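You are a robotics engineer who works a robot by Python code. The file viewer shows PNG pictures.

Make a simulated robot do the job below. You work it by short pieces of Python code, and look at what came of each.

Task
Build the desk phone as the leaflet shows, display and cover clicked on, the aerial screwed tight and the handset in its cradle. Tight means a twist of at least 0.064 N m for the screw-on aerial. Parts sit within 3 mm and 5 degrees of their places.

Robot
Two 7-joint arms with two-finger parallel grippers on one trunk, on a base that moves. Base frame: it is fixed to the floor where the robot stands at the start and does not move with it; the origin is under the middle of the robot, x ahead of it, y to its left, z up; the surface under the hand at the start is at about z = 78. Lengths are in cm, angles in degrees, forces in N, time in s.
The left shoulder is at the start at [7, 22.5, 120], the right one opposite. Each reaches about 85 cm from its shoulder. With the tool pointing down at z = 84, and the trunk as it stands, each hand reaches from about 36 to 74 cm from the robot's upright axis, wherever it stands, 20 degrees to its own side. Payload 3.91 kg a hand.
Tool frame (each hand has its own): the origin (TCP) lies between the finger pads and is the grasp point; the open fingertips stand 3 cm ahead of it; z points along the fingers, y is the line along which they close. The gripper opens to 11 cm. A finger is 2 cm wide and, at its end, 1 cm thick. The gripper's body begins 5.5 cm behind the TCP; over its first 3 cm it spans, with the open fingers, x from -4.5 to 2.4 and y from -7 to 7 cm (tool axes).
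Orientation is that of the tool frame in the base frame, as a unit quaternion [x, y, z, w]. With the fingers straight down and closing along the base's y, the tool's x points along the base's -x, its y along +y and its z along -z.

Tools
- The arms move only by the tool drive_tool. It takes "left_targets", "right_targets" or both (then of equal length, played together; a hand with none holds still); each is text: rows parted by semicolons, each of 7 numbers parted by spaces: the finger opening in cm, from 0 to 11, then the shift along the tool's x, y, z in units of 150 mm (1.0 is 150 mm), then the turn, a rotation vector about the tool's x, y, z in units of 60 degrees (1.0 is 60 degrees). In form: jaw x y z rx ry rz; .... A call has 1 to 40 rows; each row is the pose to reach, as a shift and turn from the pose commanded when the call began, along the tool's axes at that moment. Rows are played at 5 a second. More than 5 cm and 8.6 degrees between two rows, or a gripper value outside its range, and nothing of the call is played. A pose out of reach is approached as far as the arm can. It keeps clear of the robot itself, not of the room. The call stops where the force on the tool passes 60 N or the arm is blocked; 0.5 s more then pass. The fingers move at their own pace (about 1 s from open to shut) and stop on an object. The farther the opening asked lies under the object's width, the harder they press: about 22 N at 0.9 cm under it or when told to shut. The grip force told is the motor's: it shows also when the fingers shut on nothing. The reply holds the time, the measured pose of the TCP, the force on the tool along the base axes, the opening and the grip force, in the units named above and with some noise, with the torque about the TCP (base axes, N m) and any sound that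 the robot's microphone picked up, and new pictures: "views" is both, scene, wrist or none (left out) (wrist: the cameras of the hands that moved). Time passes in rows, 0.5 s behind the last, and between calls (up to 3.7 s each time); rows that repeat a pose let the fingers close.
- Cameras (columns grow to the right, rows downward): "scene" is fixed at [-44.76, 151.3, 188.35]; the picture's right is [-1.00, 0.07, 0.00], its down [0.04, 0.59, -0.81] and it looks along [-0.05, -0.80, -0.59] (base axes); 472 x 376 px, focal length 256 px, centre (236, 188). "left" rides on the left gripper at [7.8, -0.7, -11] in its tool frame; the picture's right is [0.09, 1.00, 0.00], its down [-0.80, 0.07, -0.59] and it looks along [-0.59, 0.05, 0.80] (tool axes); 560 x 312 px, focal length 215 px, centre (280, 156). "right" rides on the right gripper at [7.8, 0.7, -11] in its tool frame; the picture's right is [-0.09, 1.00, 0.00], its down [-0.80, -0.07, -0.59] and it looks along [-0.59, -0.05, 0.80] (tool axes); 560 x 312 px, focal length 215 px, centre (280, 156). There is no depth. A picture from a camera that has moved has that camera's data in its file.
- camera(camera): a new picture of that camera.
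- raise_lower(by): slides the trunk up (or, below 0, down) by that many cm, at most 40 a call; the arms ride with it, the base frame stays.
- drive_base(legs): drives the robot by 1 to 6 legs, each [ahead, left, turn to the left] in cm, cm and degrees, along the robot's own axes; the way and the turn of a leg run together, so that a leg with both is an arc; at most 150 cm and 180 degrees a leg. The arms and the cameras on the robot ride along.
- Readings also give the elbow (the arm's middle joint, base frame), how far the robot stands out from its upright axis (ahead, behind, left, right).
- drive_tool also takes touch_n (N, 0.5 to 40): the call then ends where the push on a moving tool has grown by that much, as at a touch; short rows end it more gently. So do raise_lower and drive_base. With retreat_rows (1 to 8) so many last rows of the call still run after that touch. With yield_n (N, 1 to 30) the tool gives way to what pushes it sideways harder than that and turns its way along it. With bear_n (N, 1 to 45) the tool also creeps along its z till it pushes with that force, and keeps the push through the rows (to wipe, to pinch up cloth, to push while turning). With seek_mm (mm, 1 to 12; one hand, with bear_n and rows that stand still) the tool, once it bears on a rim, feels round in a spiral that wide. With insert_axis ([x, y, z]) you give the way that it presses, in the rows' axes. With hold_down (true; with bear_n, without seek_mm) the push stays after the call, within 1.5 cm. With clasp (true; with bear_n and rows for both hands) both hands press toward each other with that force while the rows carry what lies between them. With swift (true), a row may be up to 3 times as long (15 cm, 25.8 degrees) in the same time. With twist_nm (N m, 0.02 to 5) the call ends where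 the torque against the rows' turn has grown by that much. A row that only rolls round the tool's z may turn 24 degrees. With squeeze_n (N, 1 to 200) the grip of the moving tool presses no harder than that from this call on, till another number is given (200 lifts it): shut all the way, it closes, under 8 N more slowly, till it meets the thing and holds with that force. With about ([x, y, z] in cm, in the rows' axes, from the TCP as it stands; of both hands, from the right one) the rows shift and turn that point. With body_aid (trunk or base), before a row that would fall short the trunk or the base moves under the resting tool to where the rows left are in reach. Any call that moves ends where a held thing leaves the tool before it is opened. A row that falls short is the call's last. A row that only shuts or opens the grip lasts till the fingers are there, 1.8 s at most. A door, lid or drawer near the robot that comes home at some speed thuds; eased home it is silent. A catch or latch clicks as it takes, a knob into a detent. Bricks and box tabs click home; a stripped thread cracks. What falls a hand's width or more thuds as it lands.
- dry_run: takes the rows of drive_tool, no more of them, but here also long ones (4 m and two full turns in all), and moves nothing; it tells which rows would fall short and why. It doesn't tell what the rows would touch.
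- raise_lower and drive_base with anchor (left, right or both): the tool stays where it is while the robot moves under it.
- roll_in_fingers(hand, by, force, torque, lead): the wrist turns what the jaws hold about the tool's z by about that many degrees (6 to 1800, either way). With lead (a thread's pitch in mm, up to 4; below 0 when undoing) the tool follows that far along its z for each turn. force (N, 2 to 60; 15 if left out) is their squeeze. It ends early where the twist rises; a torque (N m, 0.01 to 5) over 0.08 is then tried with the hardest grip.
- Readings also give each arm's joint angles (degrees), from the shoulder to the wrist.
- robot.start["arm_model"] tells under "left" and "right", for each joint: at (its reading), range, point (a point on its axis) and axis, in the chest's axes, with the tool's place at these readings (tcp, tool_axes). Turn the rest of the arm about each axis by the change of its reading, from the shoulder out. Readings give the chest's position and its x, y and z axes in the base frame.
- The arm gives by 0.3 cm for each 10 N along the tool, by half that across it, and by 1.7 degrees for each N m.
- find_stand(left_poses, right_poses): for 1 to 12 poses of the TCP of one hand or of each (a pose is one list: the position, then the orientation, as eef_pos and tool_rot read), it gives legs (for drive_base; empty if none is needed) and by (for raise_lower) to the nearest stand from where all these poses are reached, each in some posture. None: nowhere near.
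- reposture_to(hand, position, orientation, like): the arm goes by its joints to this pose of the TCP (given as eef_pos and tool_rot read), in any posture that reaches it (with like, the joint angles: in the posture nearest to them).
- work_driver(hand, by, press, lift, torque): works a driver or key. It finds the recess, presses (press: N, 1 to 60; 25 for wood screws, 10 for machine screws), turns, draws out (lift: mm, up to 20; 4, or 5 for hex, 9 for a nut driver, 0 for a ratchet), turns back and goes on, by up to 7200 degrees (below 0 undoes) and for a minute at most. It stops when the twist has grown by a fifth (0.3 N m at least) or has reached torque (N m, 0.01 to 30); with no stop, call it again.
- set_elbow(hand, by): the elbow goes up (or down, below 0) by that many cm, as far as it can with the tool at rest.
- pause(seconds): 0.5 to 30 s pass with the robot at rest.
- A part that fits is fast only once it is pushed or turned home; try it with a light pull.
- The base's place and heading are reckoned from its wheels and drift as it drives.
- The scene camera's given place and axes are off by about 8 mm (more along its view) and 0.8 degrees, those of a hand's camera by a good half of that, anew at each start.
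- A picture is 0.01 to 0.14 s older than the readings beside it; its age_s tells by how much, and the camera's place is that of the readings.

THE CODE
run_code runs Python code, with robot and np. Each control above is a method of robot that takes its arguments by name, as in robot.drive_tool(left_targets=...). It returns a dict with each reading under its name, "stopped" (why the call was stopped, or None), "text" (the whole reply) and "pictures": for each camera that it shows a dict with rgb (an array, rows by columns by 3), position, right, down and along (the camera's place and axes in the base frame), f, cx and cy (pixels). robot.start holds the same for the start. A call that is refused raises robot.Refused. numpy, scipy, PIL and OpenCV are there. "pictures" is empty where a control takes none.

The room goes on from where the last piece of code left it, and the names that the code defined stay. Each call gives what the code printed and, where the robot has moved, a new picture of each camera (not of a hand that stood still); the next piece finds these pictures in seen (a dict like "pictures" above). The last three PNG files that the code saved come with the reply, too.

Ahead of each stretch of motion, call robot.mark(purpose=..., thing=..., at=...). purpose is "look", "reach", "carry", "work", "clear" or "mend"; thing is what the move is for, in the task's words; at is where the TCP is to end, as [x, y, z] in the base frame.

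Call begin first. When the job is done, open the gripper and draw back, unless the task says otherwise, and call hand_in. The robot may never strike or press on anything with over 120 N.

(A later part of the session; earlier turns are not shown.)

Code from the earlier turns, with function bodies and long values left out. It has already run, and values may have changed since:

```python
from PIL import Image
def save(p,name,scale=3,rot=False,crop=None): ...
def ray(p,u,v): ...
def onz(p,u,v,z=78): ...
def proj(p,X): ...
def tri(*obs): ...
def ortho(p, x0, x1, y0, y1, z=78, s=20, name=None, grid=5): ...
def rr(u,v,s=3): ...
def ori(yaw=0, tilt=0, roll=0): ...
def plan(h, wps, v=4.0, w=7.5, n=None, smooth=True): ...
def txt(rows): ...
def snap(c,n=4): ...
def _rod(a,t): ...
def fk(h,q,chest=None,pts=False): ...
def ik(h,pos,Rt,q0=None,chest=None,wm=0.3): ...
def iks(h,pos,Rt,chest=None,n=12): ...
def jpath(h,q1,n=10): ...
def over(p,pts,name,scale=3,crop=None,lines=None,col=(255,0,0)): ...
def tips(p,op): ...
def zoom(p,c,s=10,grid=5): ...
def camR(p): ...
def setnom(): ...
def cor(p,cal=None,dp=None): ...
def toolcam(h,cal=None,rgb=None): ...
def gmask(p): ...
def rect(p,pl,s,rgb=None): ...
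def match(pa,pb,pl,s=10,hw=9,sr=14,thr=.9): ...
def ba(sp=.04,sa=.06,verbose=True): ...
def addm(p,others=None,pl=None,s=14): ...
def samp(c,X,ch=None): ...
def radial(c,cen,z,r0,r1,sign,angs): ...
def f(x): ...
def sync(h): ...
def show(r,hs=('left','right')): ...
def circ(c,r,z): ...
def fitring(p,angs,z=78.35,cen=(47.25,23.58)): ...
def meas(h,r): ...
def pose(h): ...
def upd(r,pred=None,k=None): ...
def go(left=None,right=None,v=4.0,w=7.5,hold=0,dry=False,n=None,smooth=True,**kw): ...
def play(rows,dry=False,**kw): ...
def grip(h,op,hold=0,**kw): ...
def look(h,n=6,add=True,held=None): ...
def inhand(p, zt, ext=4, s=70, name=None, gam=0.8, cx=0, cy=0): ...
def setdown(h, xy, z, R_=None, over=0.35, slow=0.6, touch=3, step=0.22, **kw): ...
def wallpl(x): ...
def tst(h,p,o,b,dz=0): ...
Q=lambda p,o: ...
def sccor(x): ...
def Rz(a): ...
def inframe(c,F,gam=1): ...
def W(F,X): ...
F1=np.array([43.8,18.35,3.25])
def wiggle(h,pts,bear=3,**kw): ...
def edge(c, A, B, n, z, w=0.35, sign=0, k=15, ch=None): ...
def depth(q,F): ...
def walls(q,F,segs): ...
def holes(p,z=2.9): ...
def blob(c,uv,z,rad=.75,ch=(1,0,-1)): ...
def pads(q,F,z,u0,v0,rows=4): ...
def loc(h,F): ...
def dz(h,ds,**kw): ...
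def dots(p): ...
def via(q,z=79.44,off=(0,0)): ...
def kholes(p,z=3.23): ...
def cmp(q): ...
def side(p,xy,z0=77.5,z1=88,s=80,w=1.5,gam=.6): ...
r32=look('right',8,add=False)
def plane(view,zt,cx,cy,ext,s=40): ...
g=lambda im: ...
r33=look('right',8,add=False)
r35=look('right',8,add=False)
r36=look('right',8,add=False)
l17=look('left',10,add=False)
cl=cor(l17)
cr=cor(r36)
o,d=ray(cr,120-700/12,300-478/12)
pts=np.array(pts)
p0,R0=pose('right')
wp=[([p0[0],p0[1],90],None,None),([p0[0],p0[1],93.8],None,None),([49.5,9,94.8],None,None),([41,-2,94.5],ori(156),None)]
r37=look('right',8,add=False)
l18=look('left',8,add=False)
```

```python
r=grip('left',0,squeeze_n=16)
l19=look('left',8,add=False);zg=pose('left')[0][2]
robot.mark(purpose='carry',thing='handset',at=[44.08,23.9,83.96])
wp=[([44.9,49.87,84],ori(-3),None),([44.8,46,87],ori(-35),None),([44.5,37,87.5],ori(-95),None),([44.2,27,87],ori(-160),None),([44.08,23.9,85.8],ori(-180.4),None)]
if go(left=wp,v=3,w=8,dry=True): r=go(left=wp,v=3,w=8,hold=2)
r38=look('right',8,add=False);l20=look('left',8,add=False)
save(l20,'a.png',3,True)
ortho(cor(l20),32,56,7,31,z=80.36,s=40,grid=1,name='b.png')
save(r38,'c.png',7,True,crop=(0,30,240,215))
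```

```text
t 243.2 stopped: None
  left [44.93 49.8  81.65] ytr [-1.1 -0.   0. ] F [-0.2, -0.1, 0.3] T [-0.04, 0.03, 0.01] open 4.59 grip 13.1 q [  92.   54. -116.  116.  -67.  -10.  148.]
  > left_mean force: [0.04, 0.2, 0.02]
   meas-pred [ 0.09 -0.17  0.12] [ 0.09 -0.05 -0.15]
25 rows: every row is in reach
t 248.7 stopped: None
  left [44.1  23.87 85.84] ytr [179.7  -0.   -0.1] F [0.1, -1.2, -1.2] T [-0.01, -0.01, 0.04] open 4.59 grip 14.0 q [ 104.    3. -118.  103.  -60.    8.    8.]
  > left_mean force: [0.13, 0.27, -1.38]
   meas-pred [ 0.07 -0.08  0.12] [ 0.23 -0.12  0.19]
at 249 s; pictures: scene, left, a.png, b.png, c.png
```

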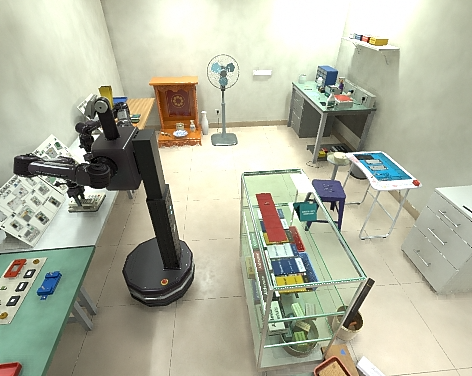

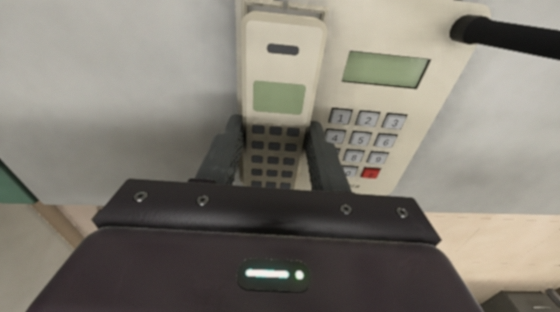

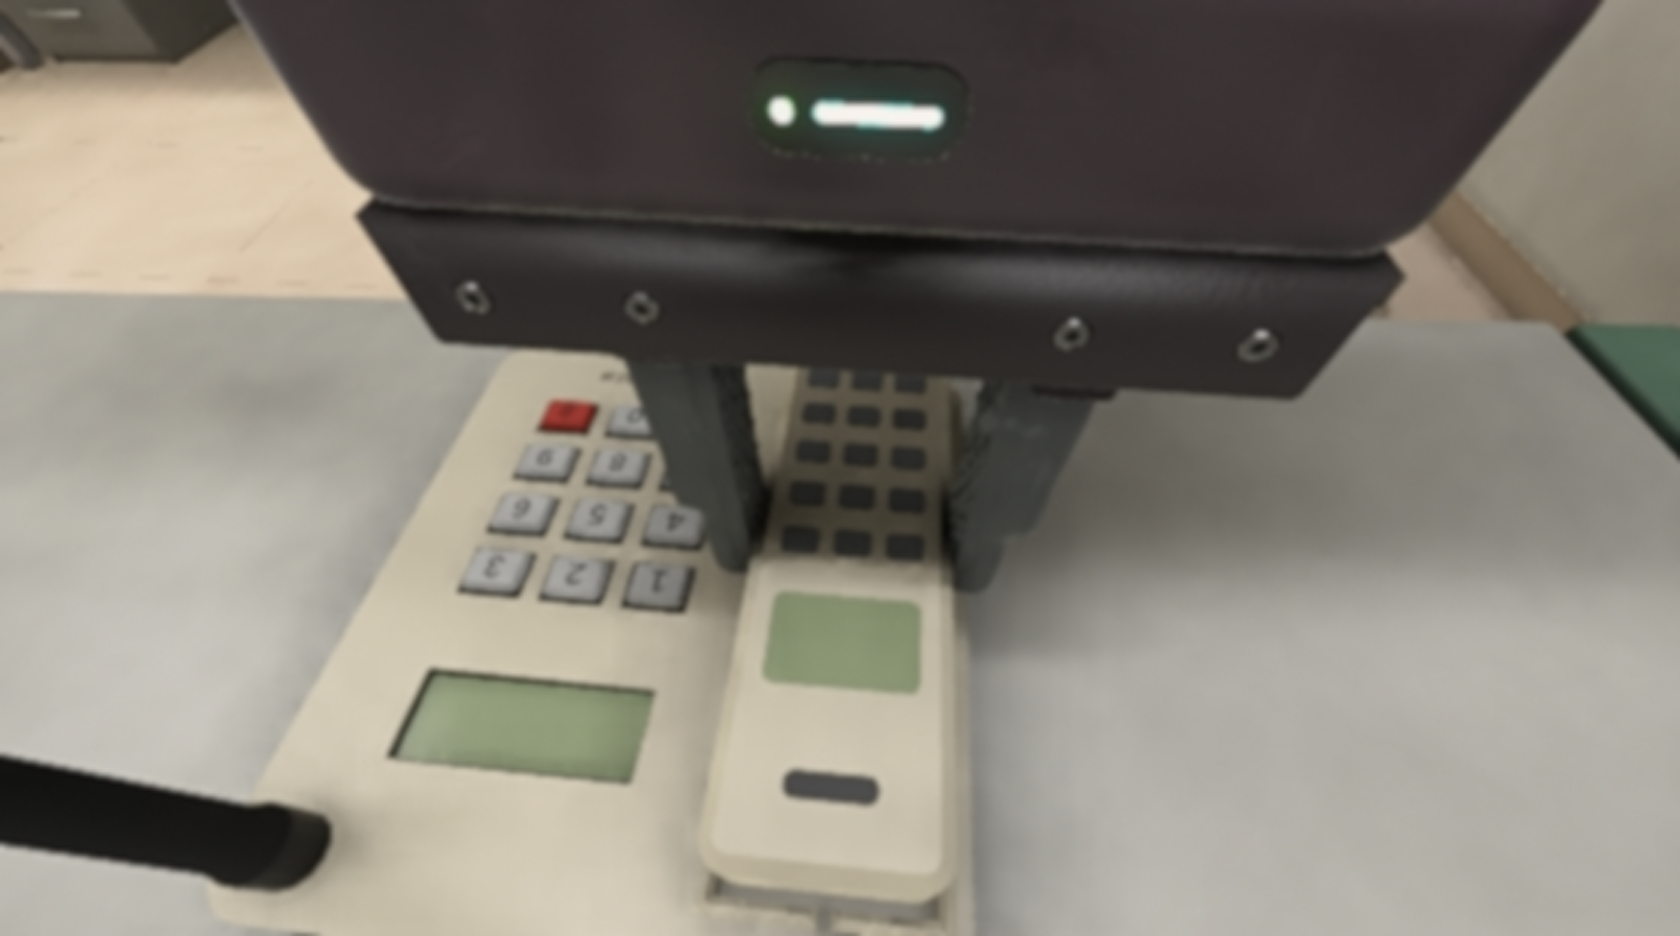

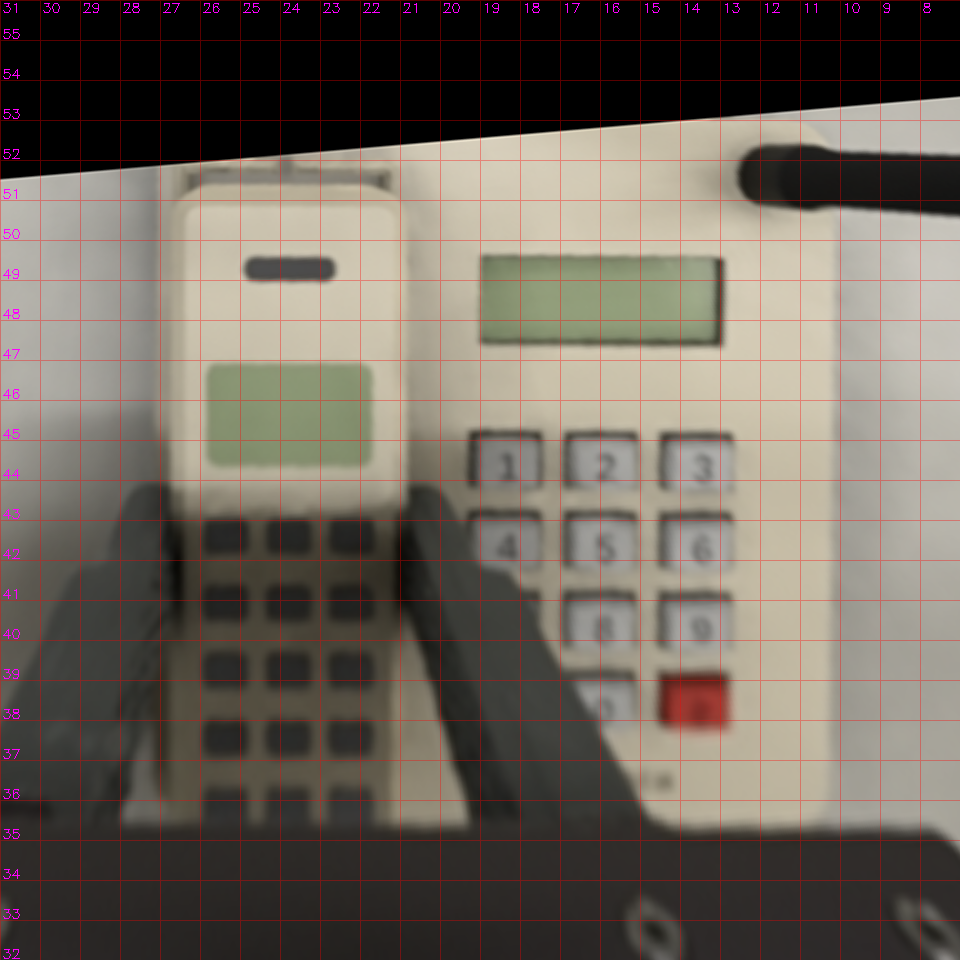

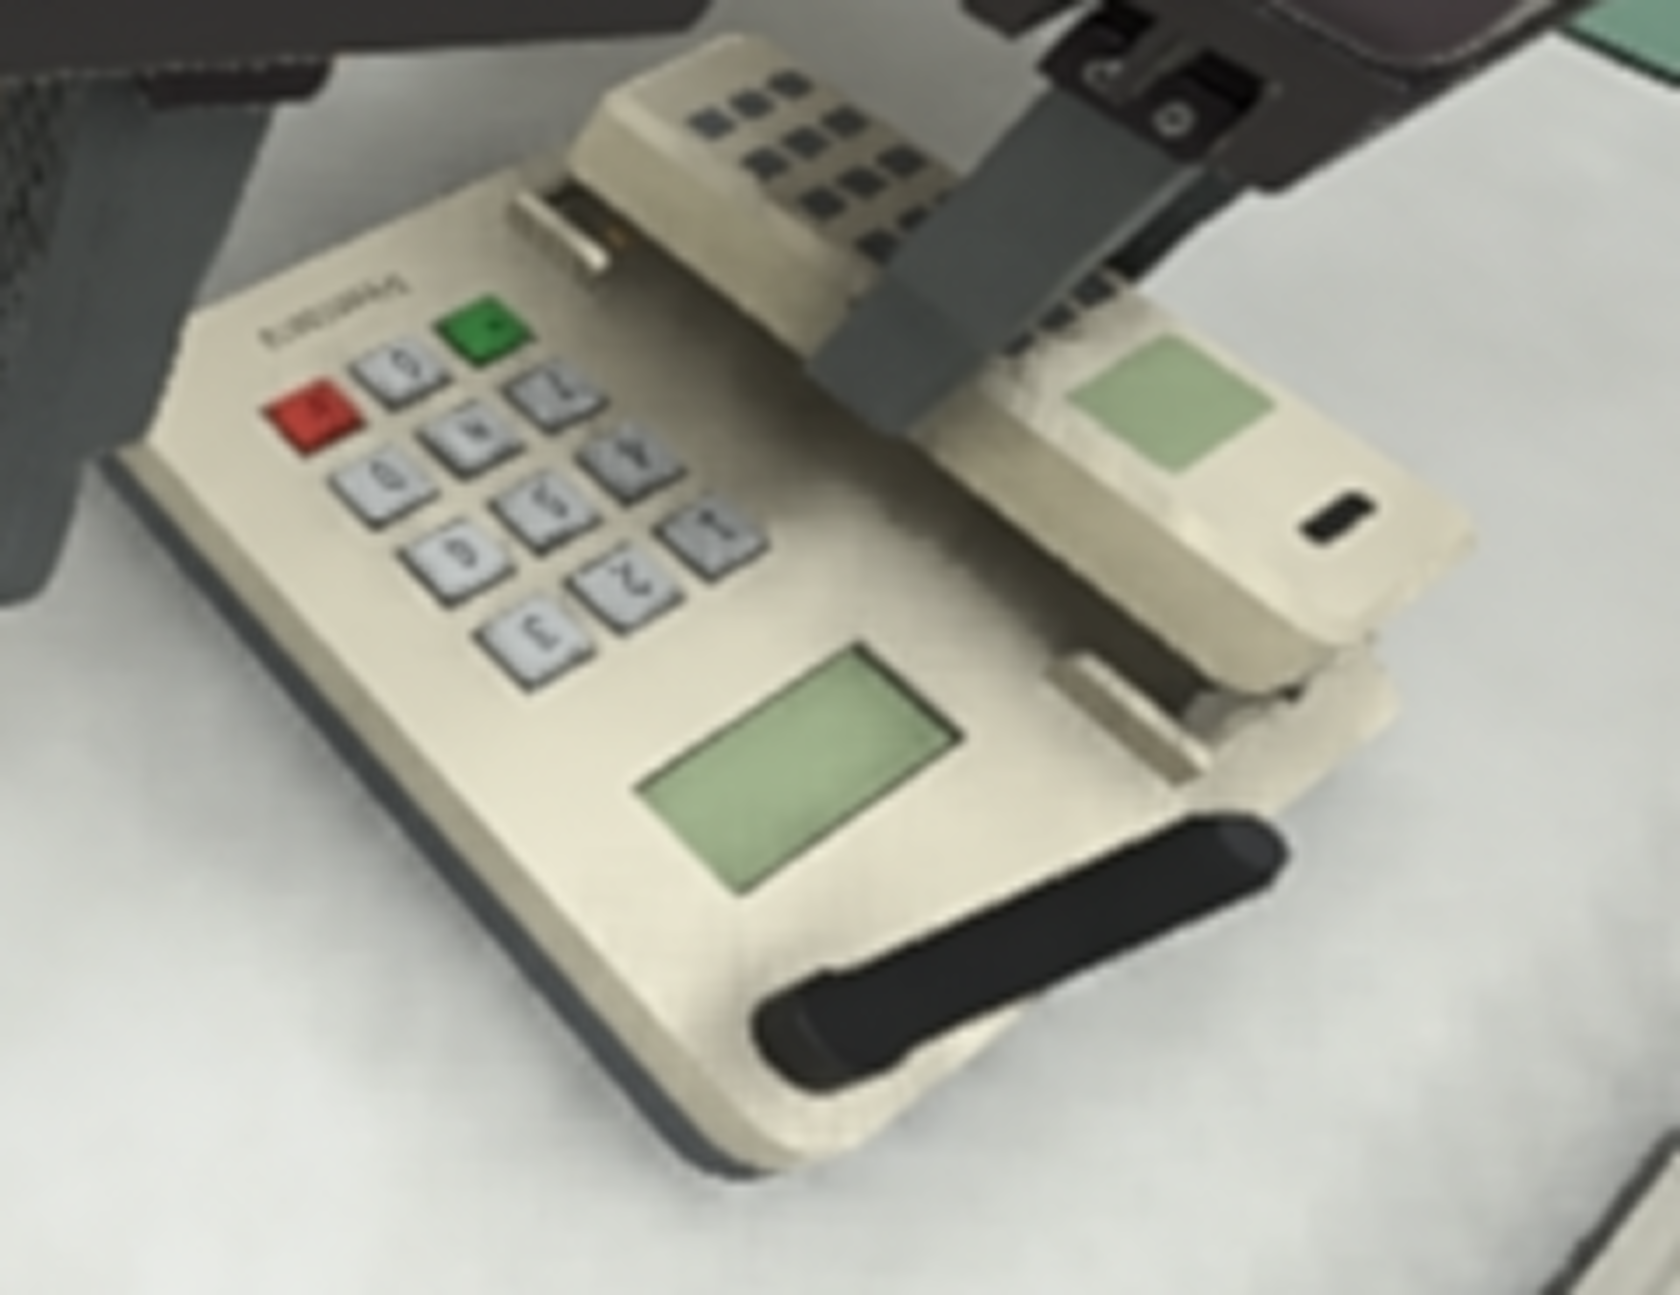

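```python
cl=cor(l20);cr=cor(r38);c37=cor(r37)
A=ortho(cl,48,52.5,20.5,27.5,z=83.88,s=150,grid=1);B=ortho(cl,48,52.5,20.5,27.5,z=81.1,s=150,grid=1)
f=lambda im:np.clip((im.astype(float)-100)*2,0,255).astype(np.uint8)
Image.fromarray(np.vstack([f(A),f(B)])).save('a.png')
A=ortho(c37,48,53,20.5,28,z=81.1,s=120,grid=1);B=ortho(c37,35,40,20.5,28,z=81.1,s=120,grid=1)
Image.fromarray(np.vstack([f(A),f(B)])).save('b.png')
ortho(cr,34,54,19,27,z=82.21,s=60,grid=1,name='c.png')
for nm,c in(('L',cl),('R',cr),('R37',c37)):
    print(nm,'disp far',[round(49.55+edge(c,(49.55,y),(49.55,y+1.5),(1,0),80.36,sign=1),2) for y in(13.5,17)],'near',[round(47.3+edge(c,(47.3,y),(47.3,y+1.5),(1,0),80.36,sign=-1),2) for y in(13.5,17)],
     'left',round(19+edge(c,(47.8,19),(49,19),(0,1),80.36,sign=1),2),'right',round(12.9+edge(c,(47.8,12.9),(49,12.9),(0,1),80.36,sign=-1),2),
     'keys right',[round(12.65+edge(c,(x-.4,12.65),(x+.4,12.65),(0,1),80.36,sign=-1),2) for x in(38.5,40.5,42.5,44.5)])
    if nm!='R37':
        print('  ear',blob(c,(50,23.9),84.21,rad=1.05,ch=(-1,-1,-1)),[blob(c,(x,23.9),84.21,rad=.6,ch=(-1,-1,-1)) for x in((44.9,43.6,42.3,41.0) if nm=='L' else (38.4,39.7,41))])
```

```text
L disp far [np.float64(49.6), np.float64(49.62)] near [np.float64(47.34), np.float64(47.37)] left 19.02 right 12.91 keys right [np.float64(12.76), np.float64(12.64), np.float64(12.61), np.float64(12.6)]
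  ear [49.95 23.85] [array([44.76, 23.86]), array([43.53, 23.87]), array([42.23, 23.88]), array([40.92, 23.88])]
R disp far [np.float64(49.52), np.float64(49.54)] near [np.float64(47.24), np.float64(47.26)] left 18.89 right 12.84 keys right [np.float64(12.66), np.float64(12.6), np.float64(12.62), np.float64(12.6)]
  ear [49.9  24.03] [array([38.31, 24.04]), array([39.61, 24.03]), array([40.9 , 24.02])]
R37 disp far [np.float64(49.52), np.float64(49.54)] near [np.float64(47.23), np.float64(47.24)] left 18.92 right 12.86 keys right [np.float64(12.67), np.float64(12.62), np.float64(12.62), np.float64(12.62)]
at 249 s; pictures: a.png, b.png, c.png
```

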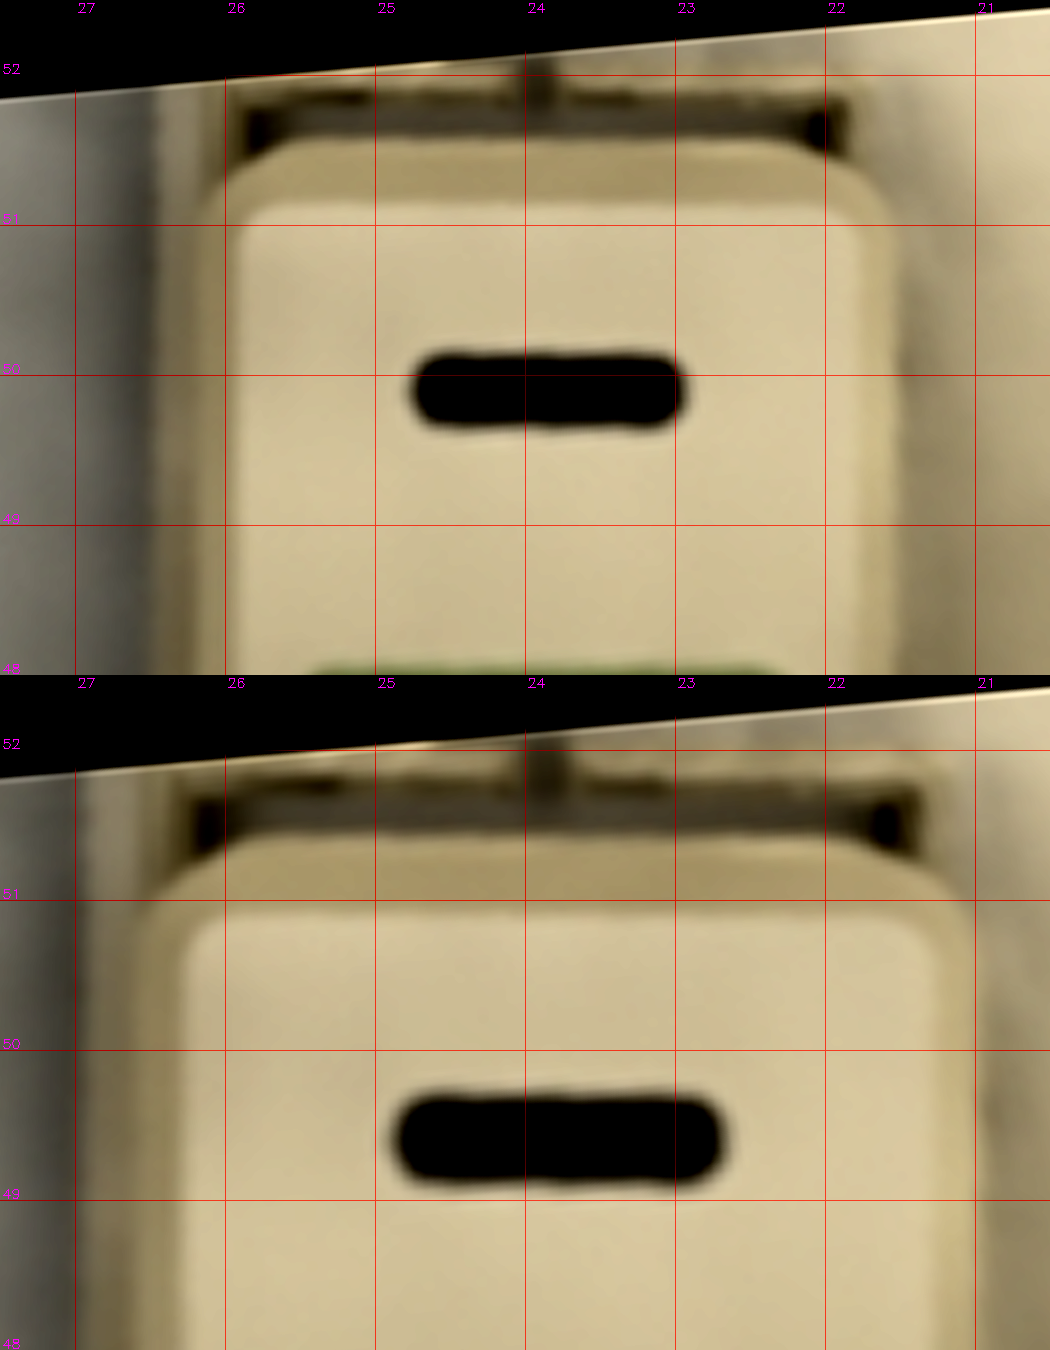

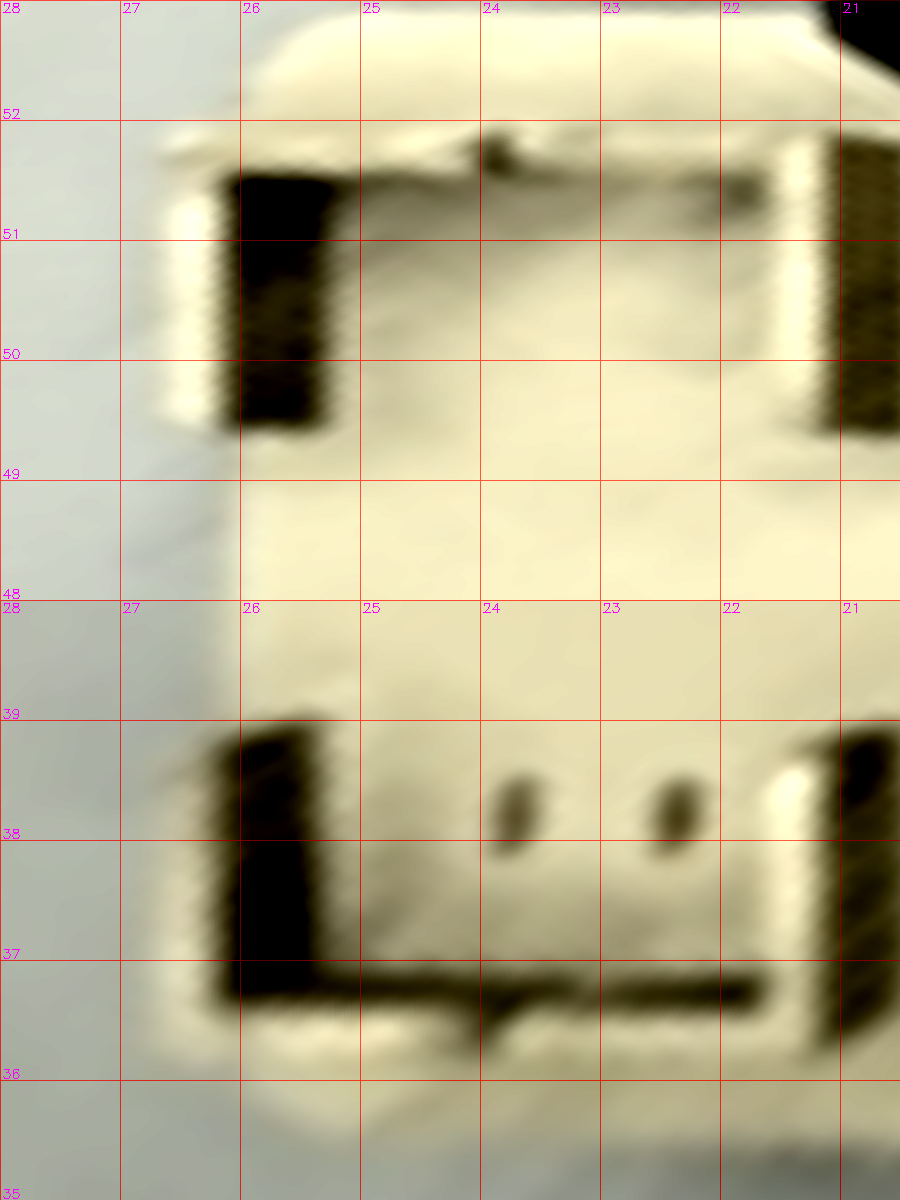

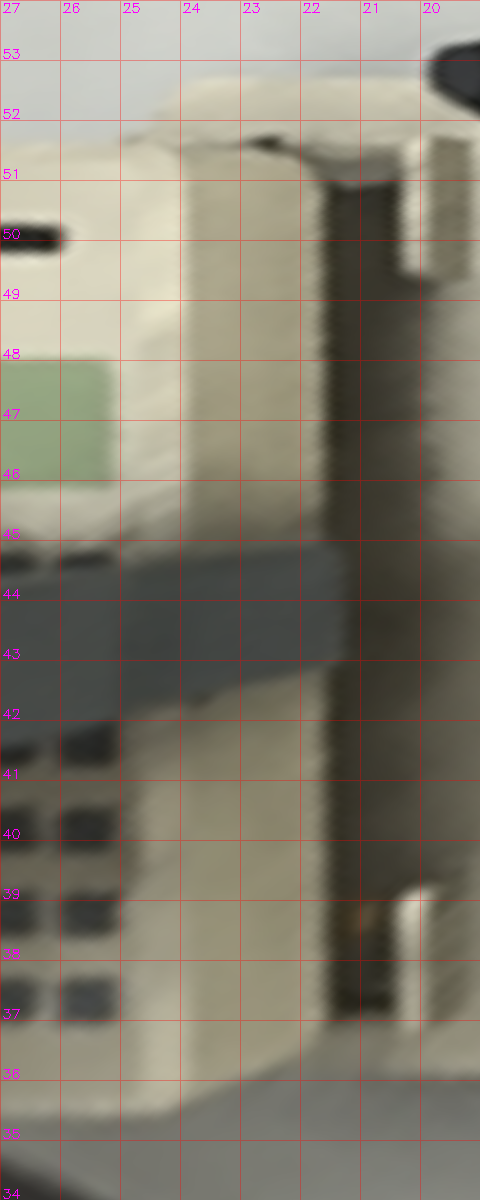

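```python
p0,R0=pose('left');tg=p0+[.06,.01,0]
r=setdown('left',tg[:2],83.99,ori(-180.45),over=.25,slow=.95,touch=3,step=.2)
r39=look('right',8,add=False);l21=look('left',8,add=False)
save(l21,'a.png',3,True)
save(r39,'c.png',7,True,crop=(0,30,240,215))
```

```text
t 250.9 stopped: stopped in row 8 (left hand): the force on the tool changed by as much as was asked; the commanded pose now lies on the row's line, as far along as the tool got
  left [44.19 23.9  84.11] ytr [179.6   0.    0. ] F [0.0, 0.8, -0.8] T [0.0, 0.01, -0.02] open 4.59 grip 12.8 q [ 102.    2. -120.  101.  -59.    6.    7.]
  > stopped in row 8 (left hand): the force on the tool changed by as much as was asked; the commanded pose now lies on the row's line, as far along as the tool got
   meas-pred [ 0.08  0.05 -0.  ] [-0.1   0.05  0.15]
at 251 s; pictures: scene, left, a.png, c.png
```

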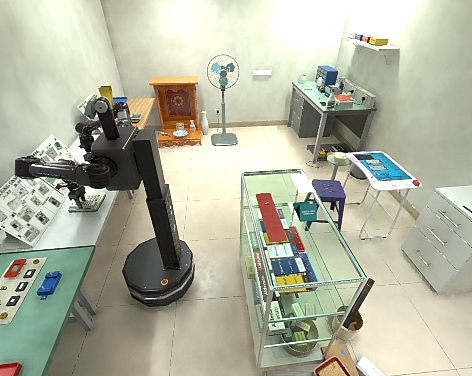

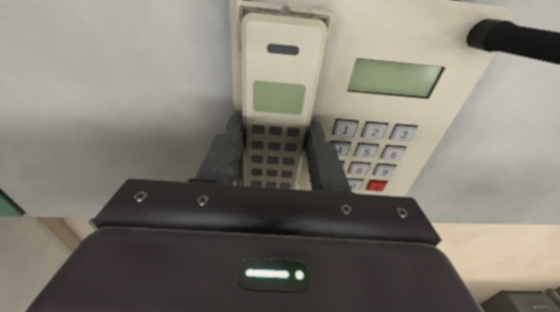

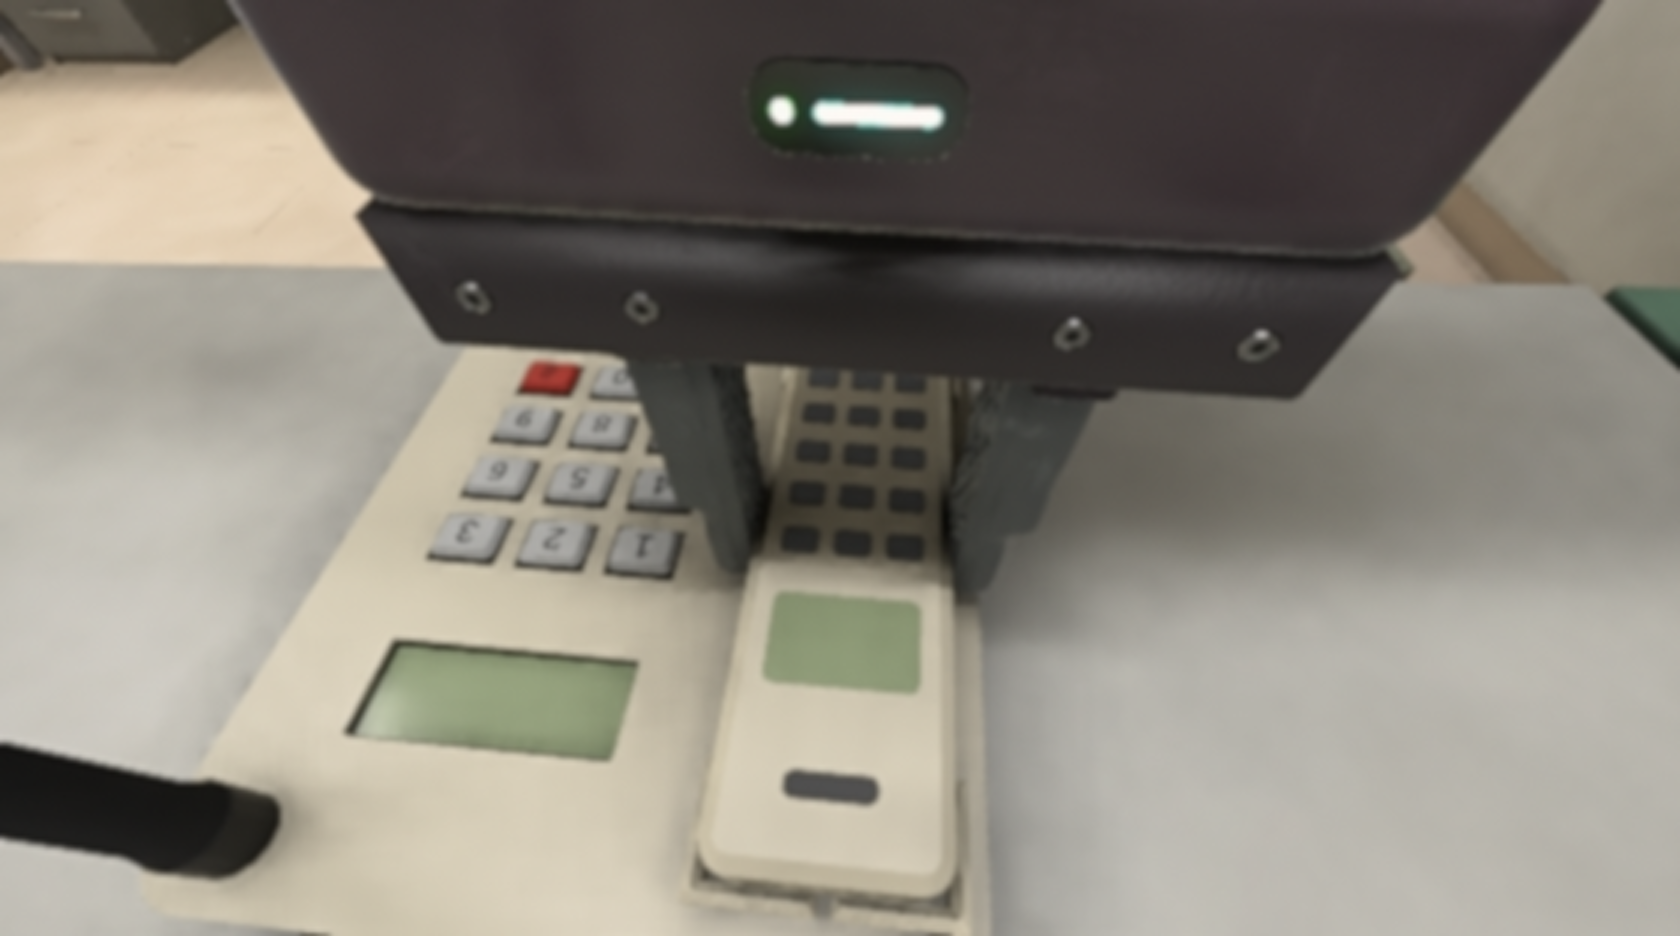

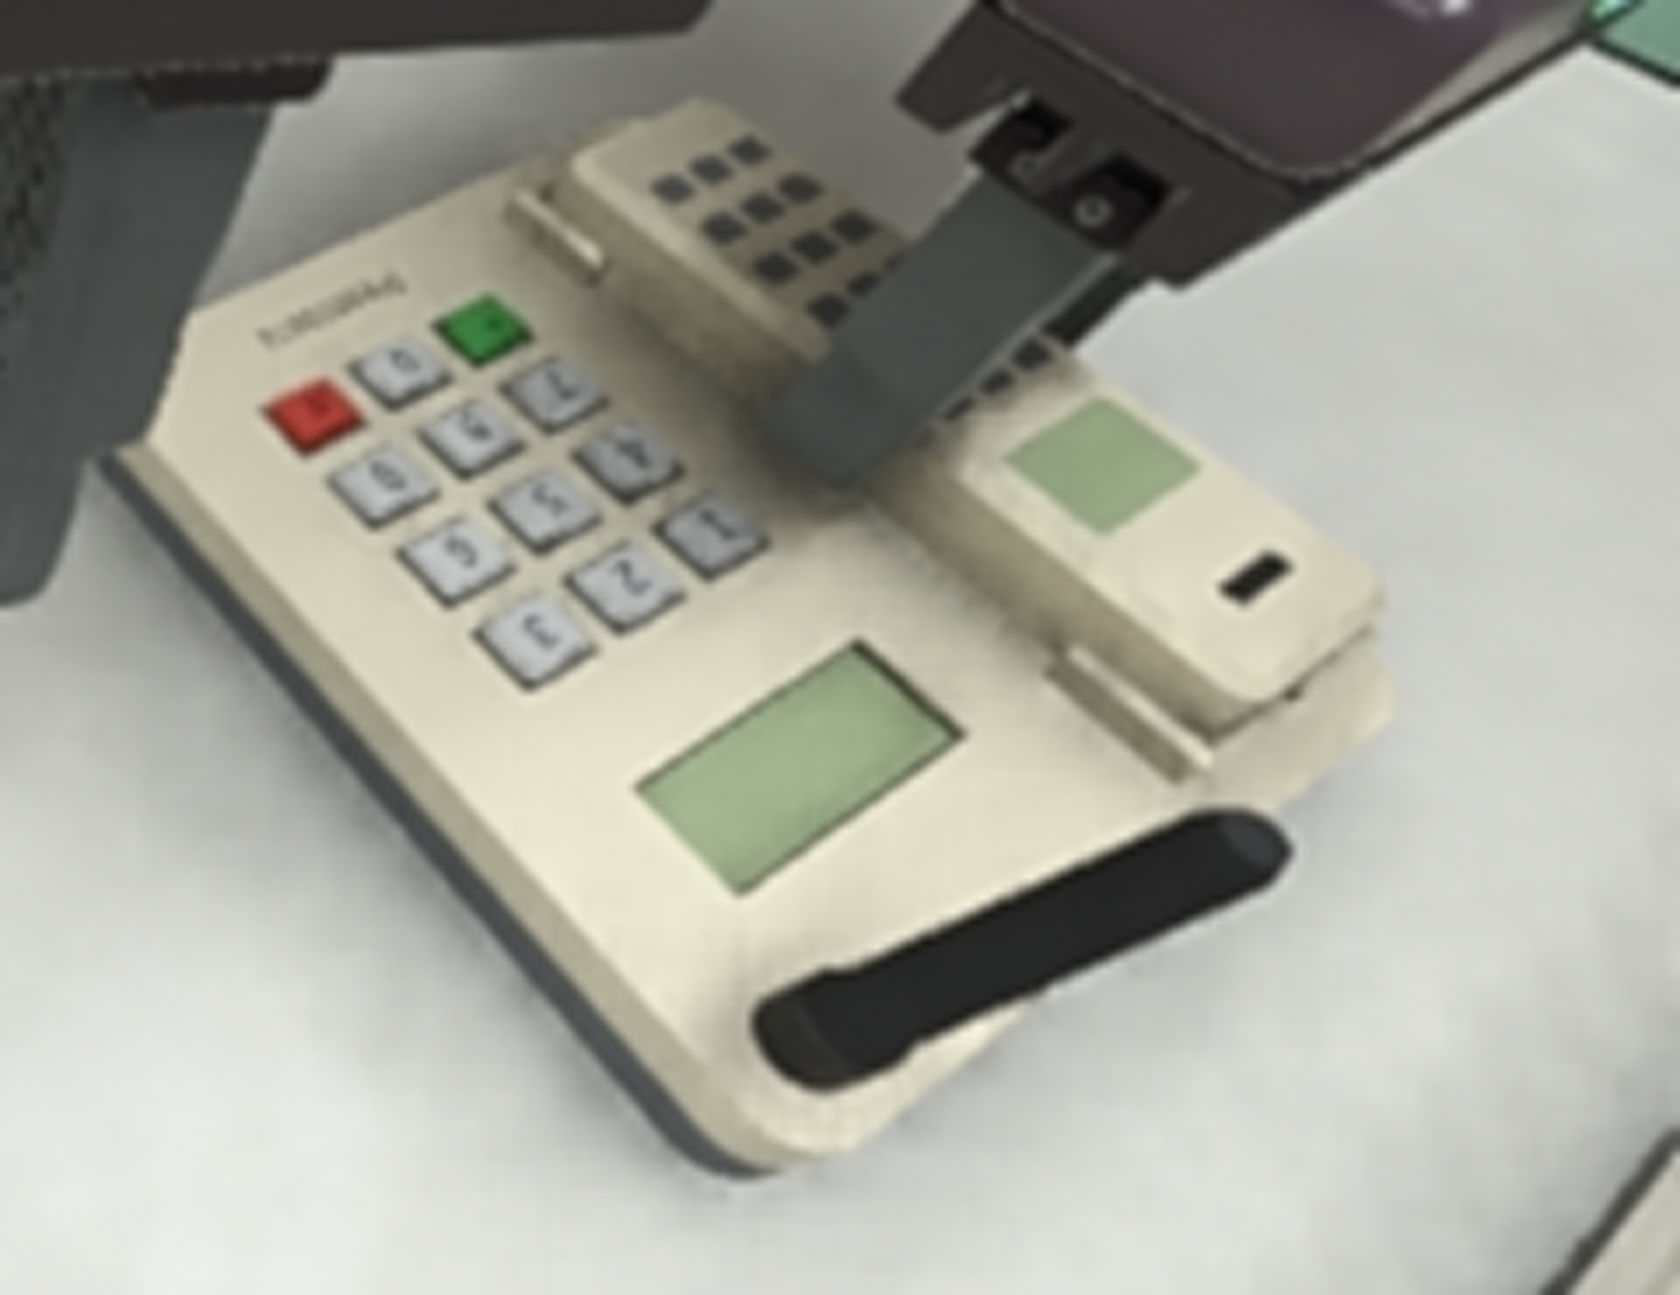

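```python
robot.mark(purpose='clear',thing='handset',at=[46,33,96])
r=play({'left':[[0,0,0,.08/15,0,0,0],[6.2,0,0,.08/15,0,0,0]]})
p0,R0=pose('left')
wp=[([p0[0],p0[1],88],None,None),([44.6,26,92],None,None),([46,33,96],None,None)]
if go(left=wp,v=3,dry=True): r=go(left=wp,v=3,hold=1)
r40=look('right',8,add=False);l22=look('left',8,add=False)
save(l22,'a.png',3)
save(r40,'c.png',7,True,crop=(0,30,240,215))
ortho(cor(l22),32,56,7,31,z=82.36,s=40,grid=1,name='b.png')
```

```text
t 251.8 stopped: None
  left [44.22 23.89 84.03] ytr [179.6   0.    0. ] F [-0.1, 0.6, 0.1] T [0.01, 0.0, -0.01] open 6.17 grip 0.2 q [ 102.    2. -120.  101.  -59.    6.    7.]
   meas-pred [ 0.08 -0.04 -0.01] [-0.03  0.05  0.11]
8 rows: every row is in reach
t 253.9 stopped: None
  left [45.96 32.95 95.99] ytr [179.7   0.    0.1] F [-0.3, 0.2, 0.1] T [-0.01, 0.02, 0.02] open 6.17 grip 0.0 q [ 118.   23. -114.  116.  -67.   17.    0.]
   meas-pred [-0.12 -0.15 -0.04] [-0.03  0.03  0.04]
at 254 s; pictures: scene, left, a.png, c.png, b.png
```

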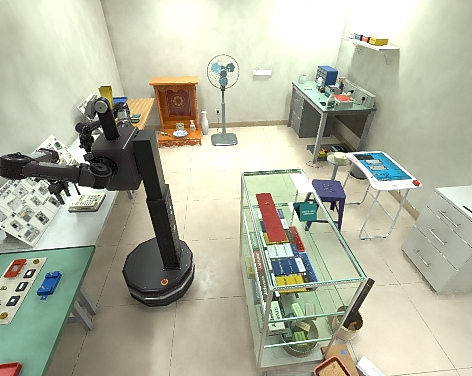

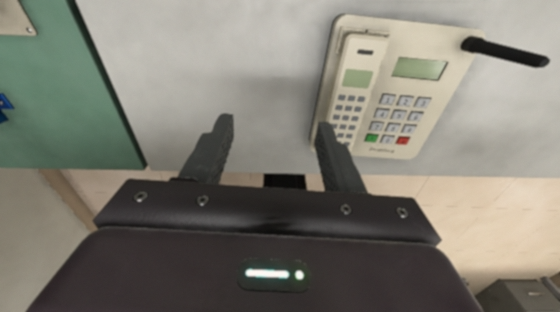

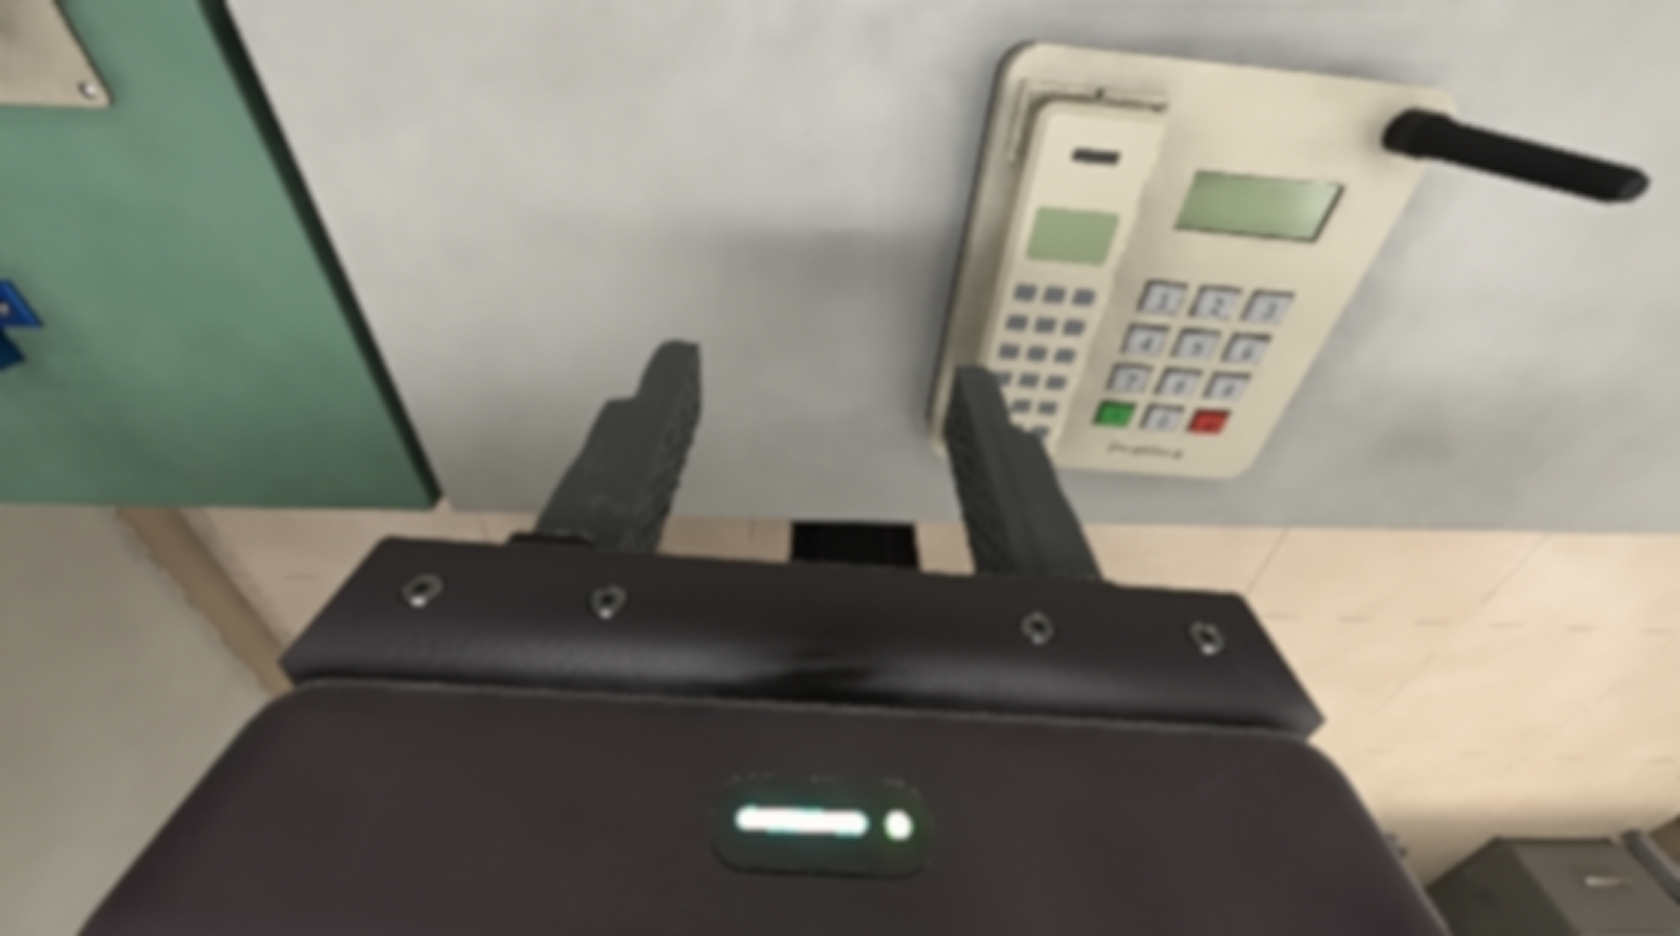

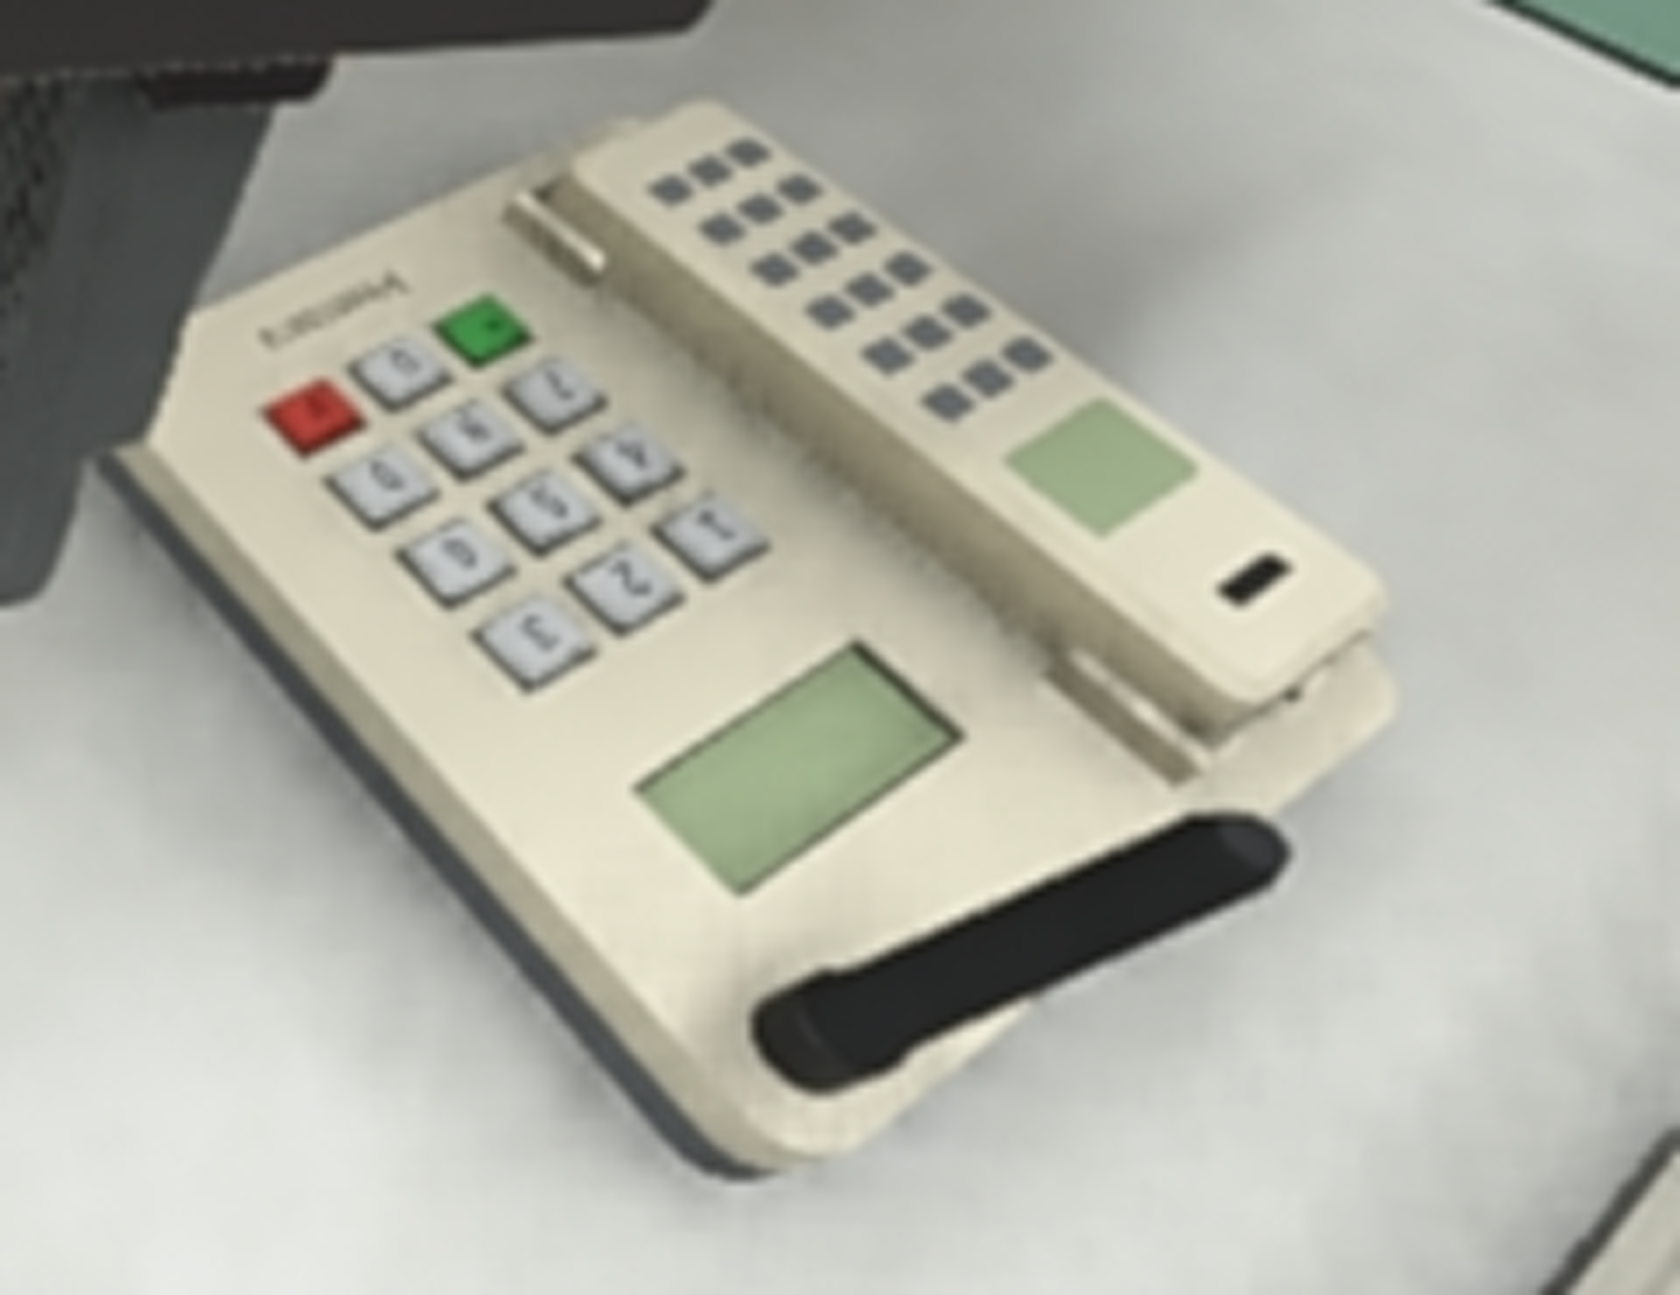

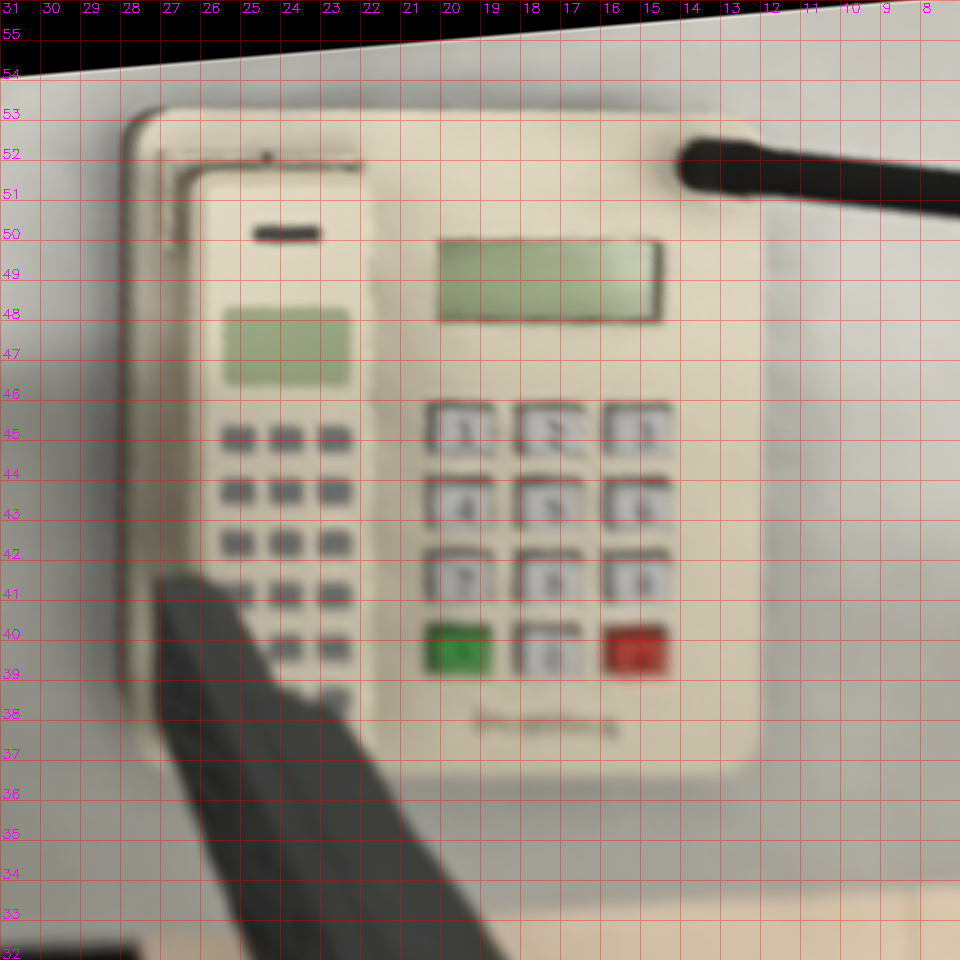

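```python
cl=cor(l22);cr=cor(r40)
for nm,xy,z,rad,ch in[('ear',(50.1,23.9),82.4,1.05,(-1,-1,-1)),('key1',(44.95,23.9),82.4,.6,(-1,-1,-1)),('key5',(39.75,22.7),82.4,.6,(-1,-1,-1)),('green',(38.5,18.4),80.45,1.3,(-1,1,0)),('red',(38.5,13.6),80.45,1.3,(1,-1,0))]:
    a=blob(cl,xy,z,rad=rad,ch=ch);b=blob(cr,xy,z,rad=rad,ch=ch)
    print(nm,tri((cl,*proj(cl,np.r_[a,z])),(cr,*proj(cr,np.r_[b,z]))))
print('aerial top',tri((cl,1636/3,183/3),(cr,240-1252/7,215-845/7)))
print('window corner',tri((cl,1346/3,186/3),(cr,240-740/7,215-897/7)))
Image.fromarray(np.hstack([side(r40,(51.6,11.8),79.5,90),side(l22,(51.65,11.8),79.5,90)])).save('a.png')
save(r33,'b.png',12,True,crop=(0,245,70,312))
```

```text
ear (array([50.1 , 23.86, 82.47]), [array([-0.2,  0.6]), array([-0.4, -0.4])])
key1 (array([45.  , 23.89, 82.48]), [array([-0.1,  0.4]), array([-0.2, -0.3])])
key5 (array([39.81, 22.7 , 82.47]), [array([-0.1,  0.3]), array([-0.1, -0.2])])
green (array([38.5 , 18.38, 80.34]), [array([-0.1,  0.3]), array([-0.1, -0.3])])
red (array([38.45, 13.59, 80.35]), [array([-0.1,  0.3]), array([-0.1, -0.3])])
aerial top (array([51.72, 11.82, 89.02]), [array([-1.2,  1.2]), array([-1.2, -1.1])])
window corner (array([49.58, 12.9 , 80.34]), [array([-0.3,  0.5]), array([-0.3, -0.4])])
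at 254 s; pictures: a.png, b.png
```

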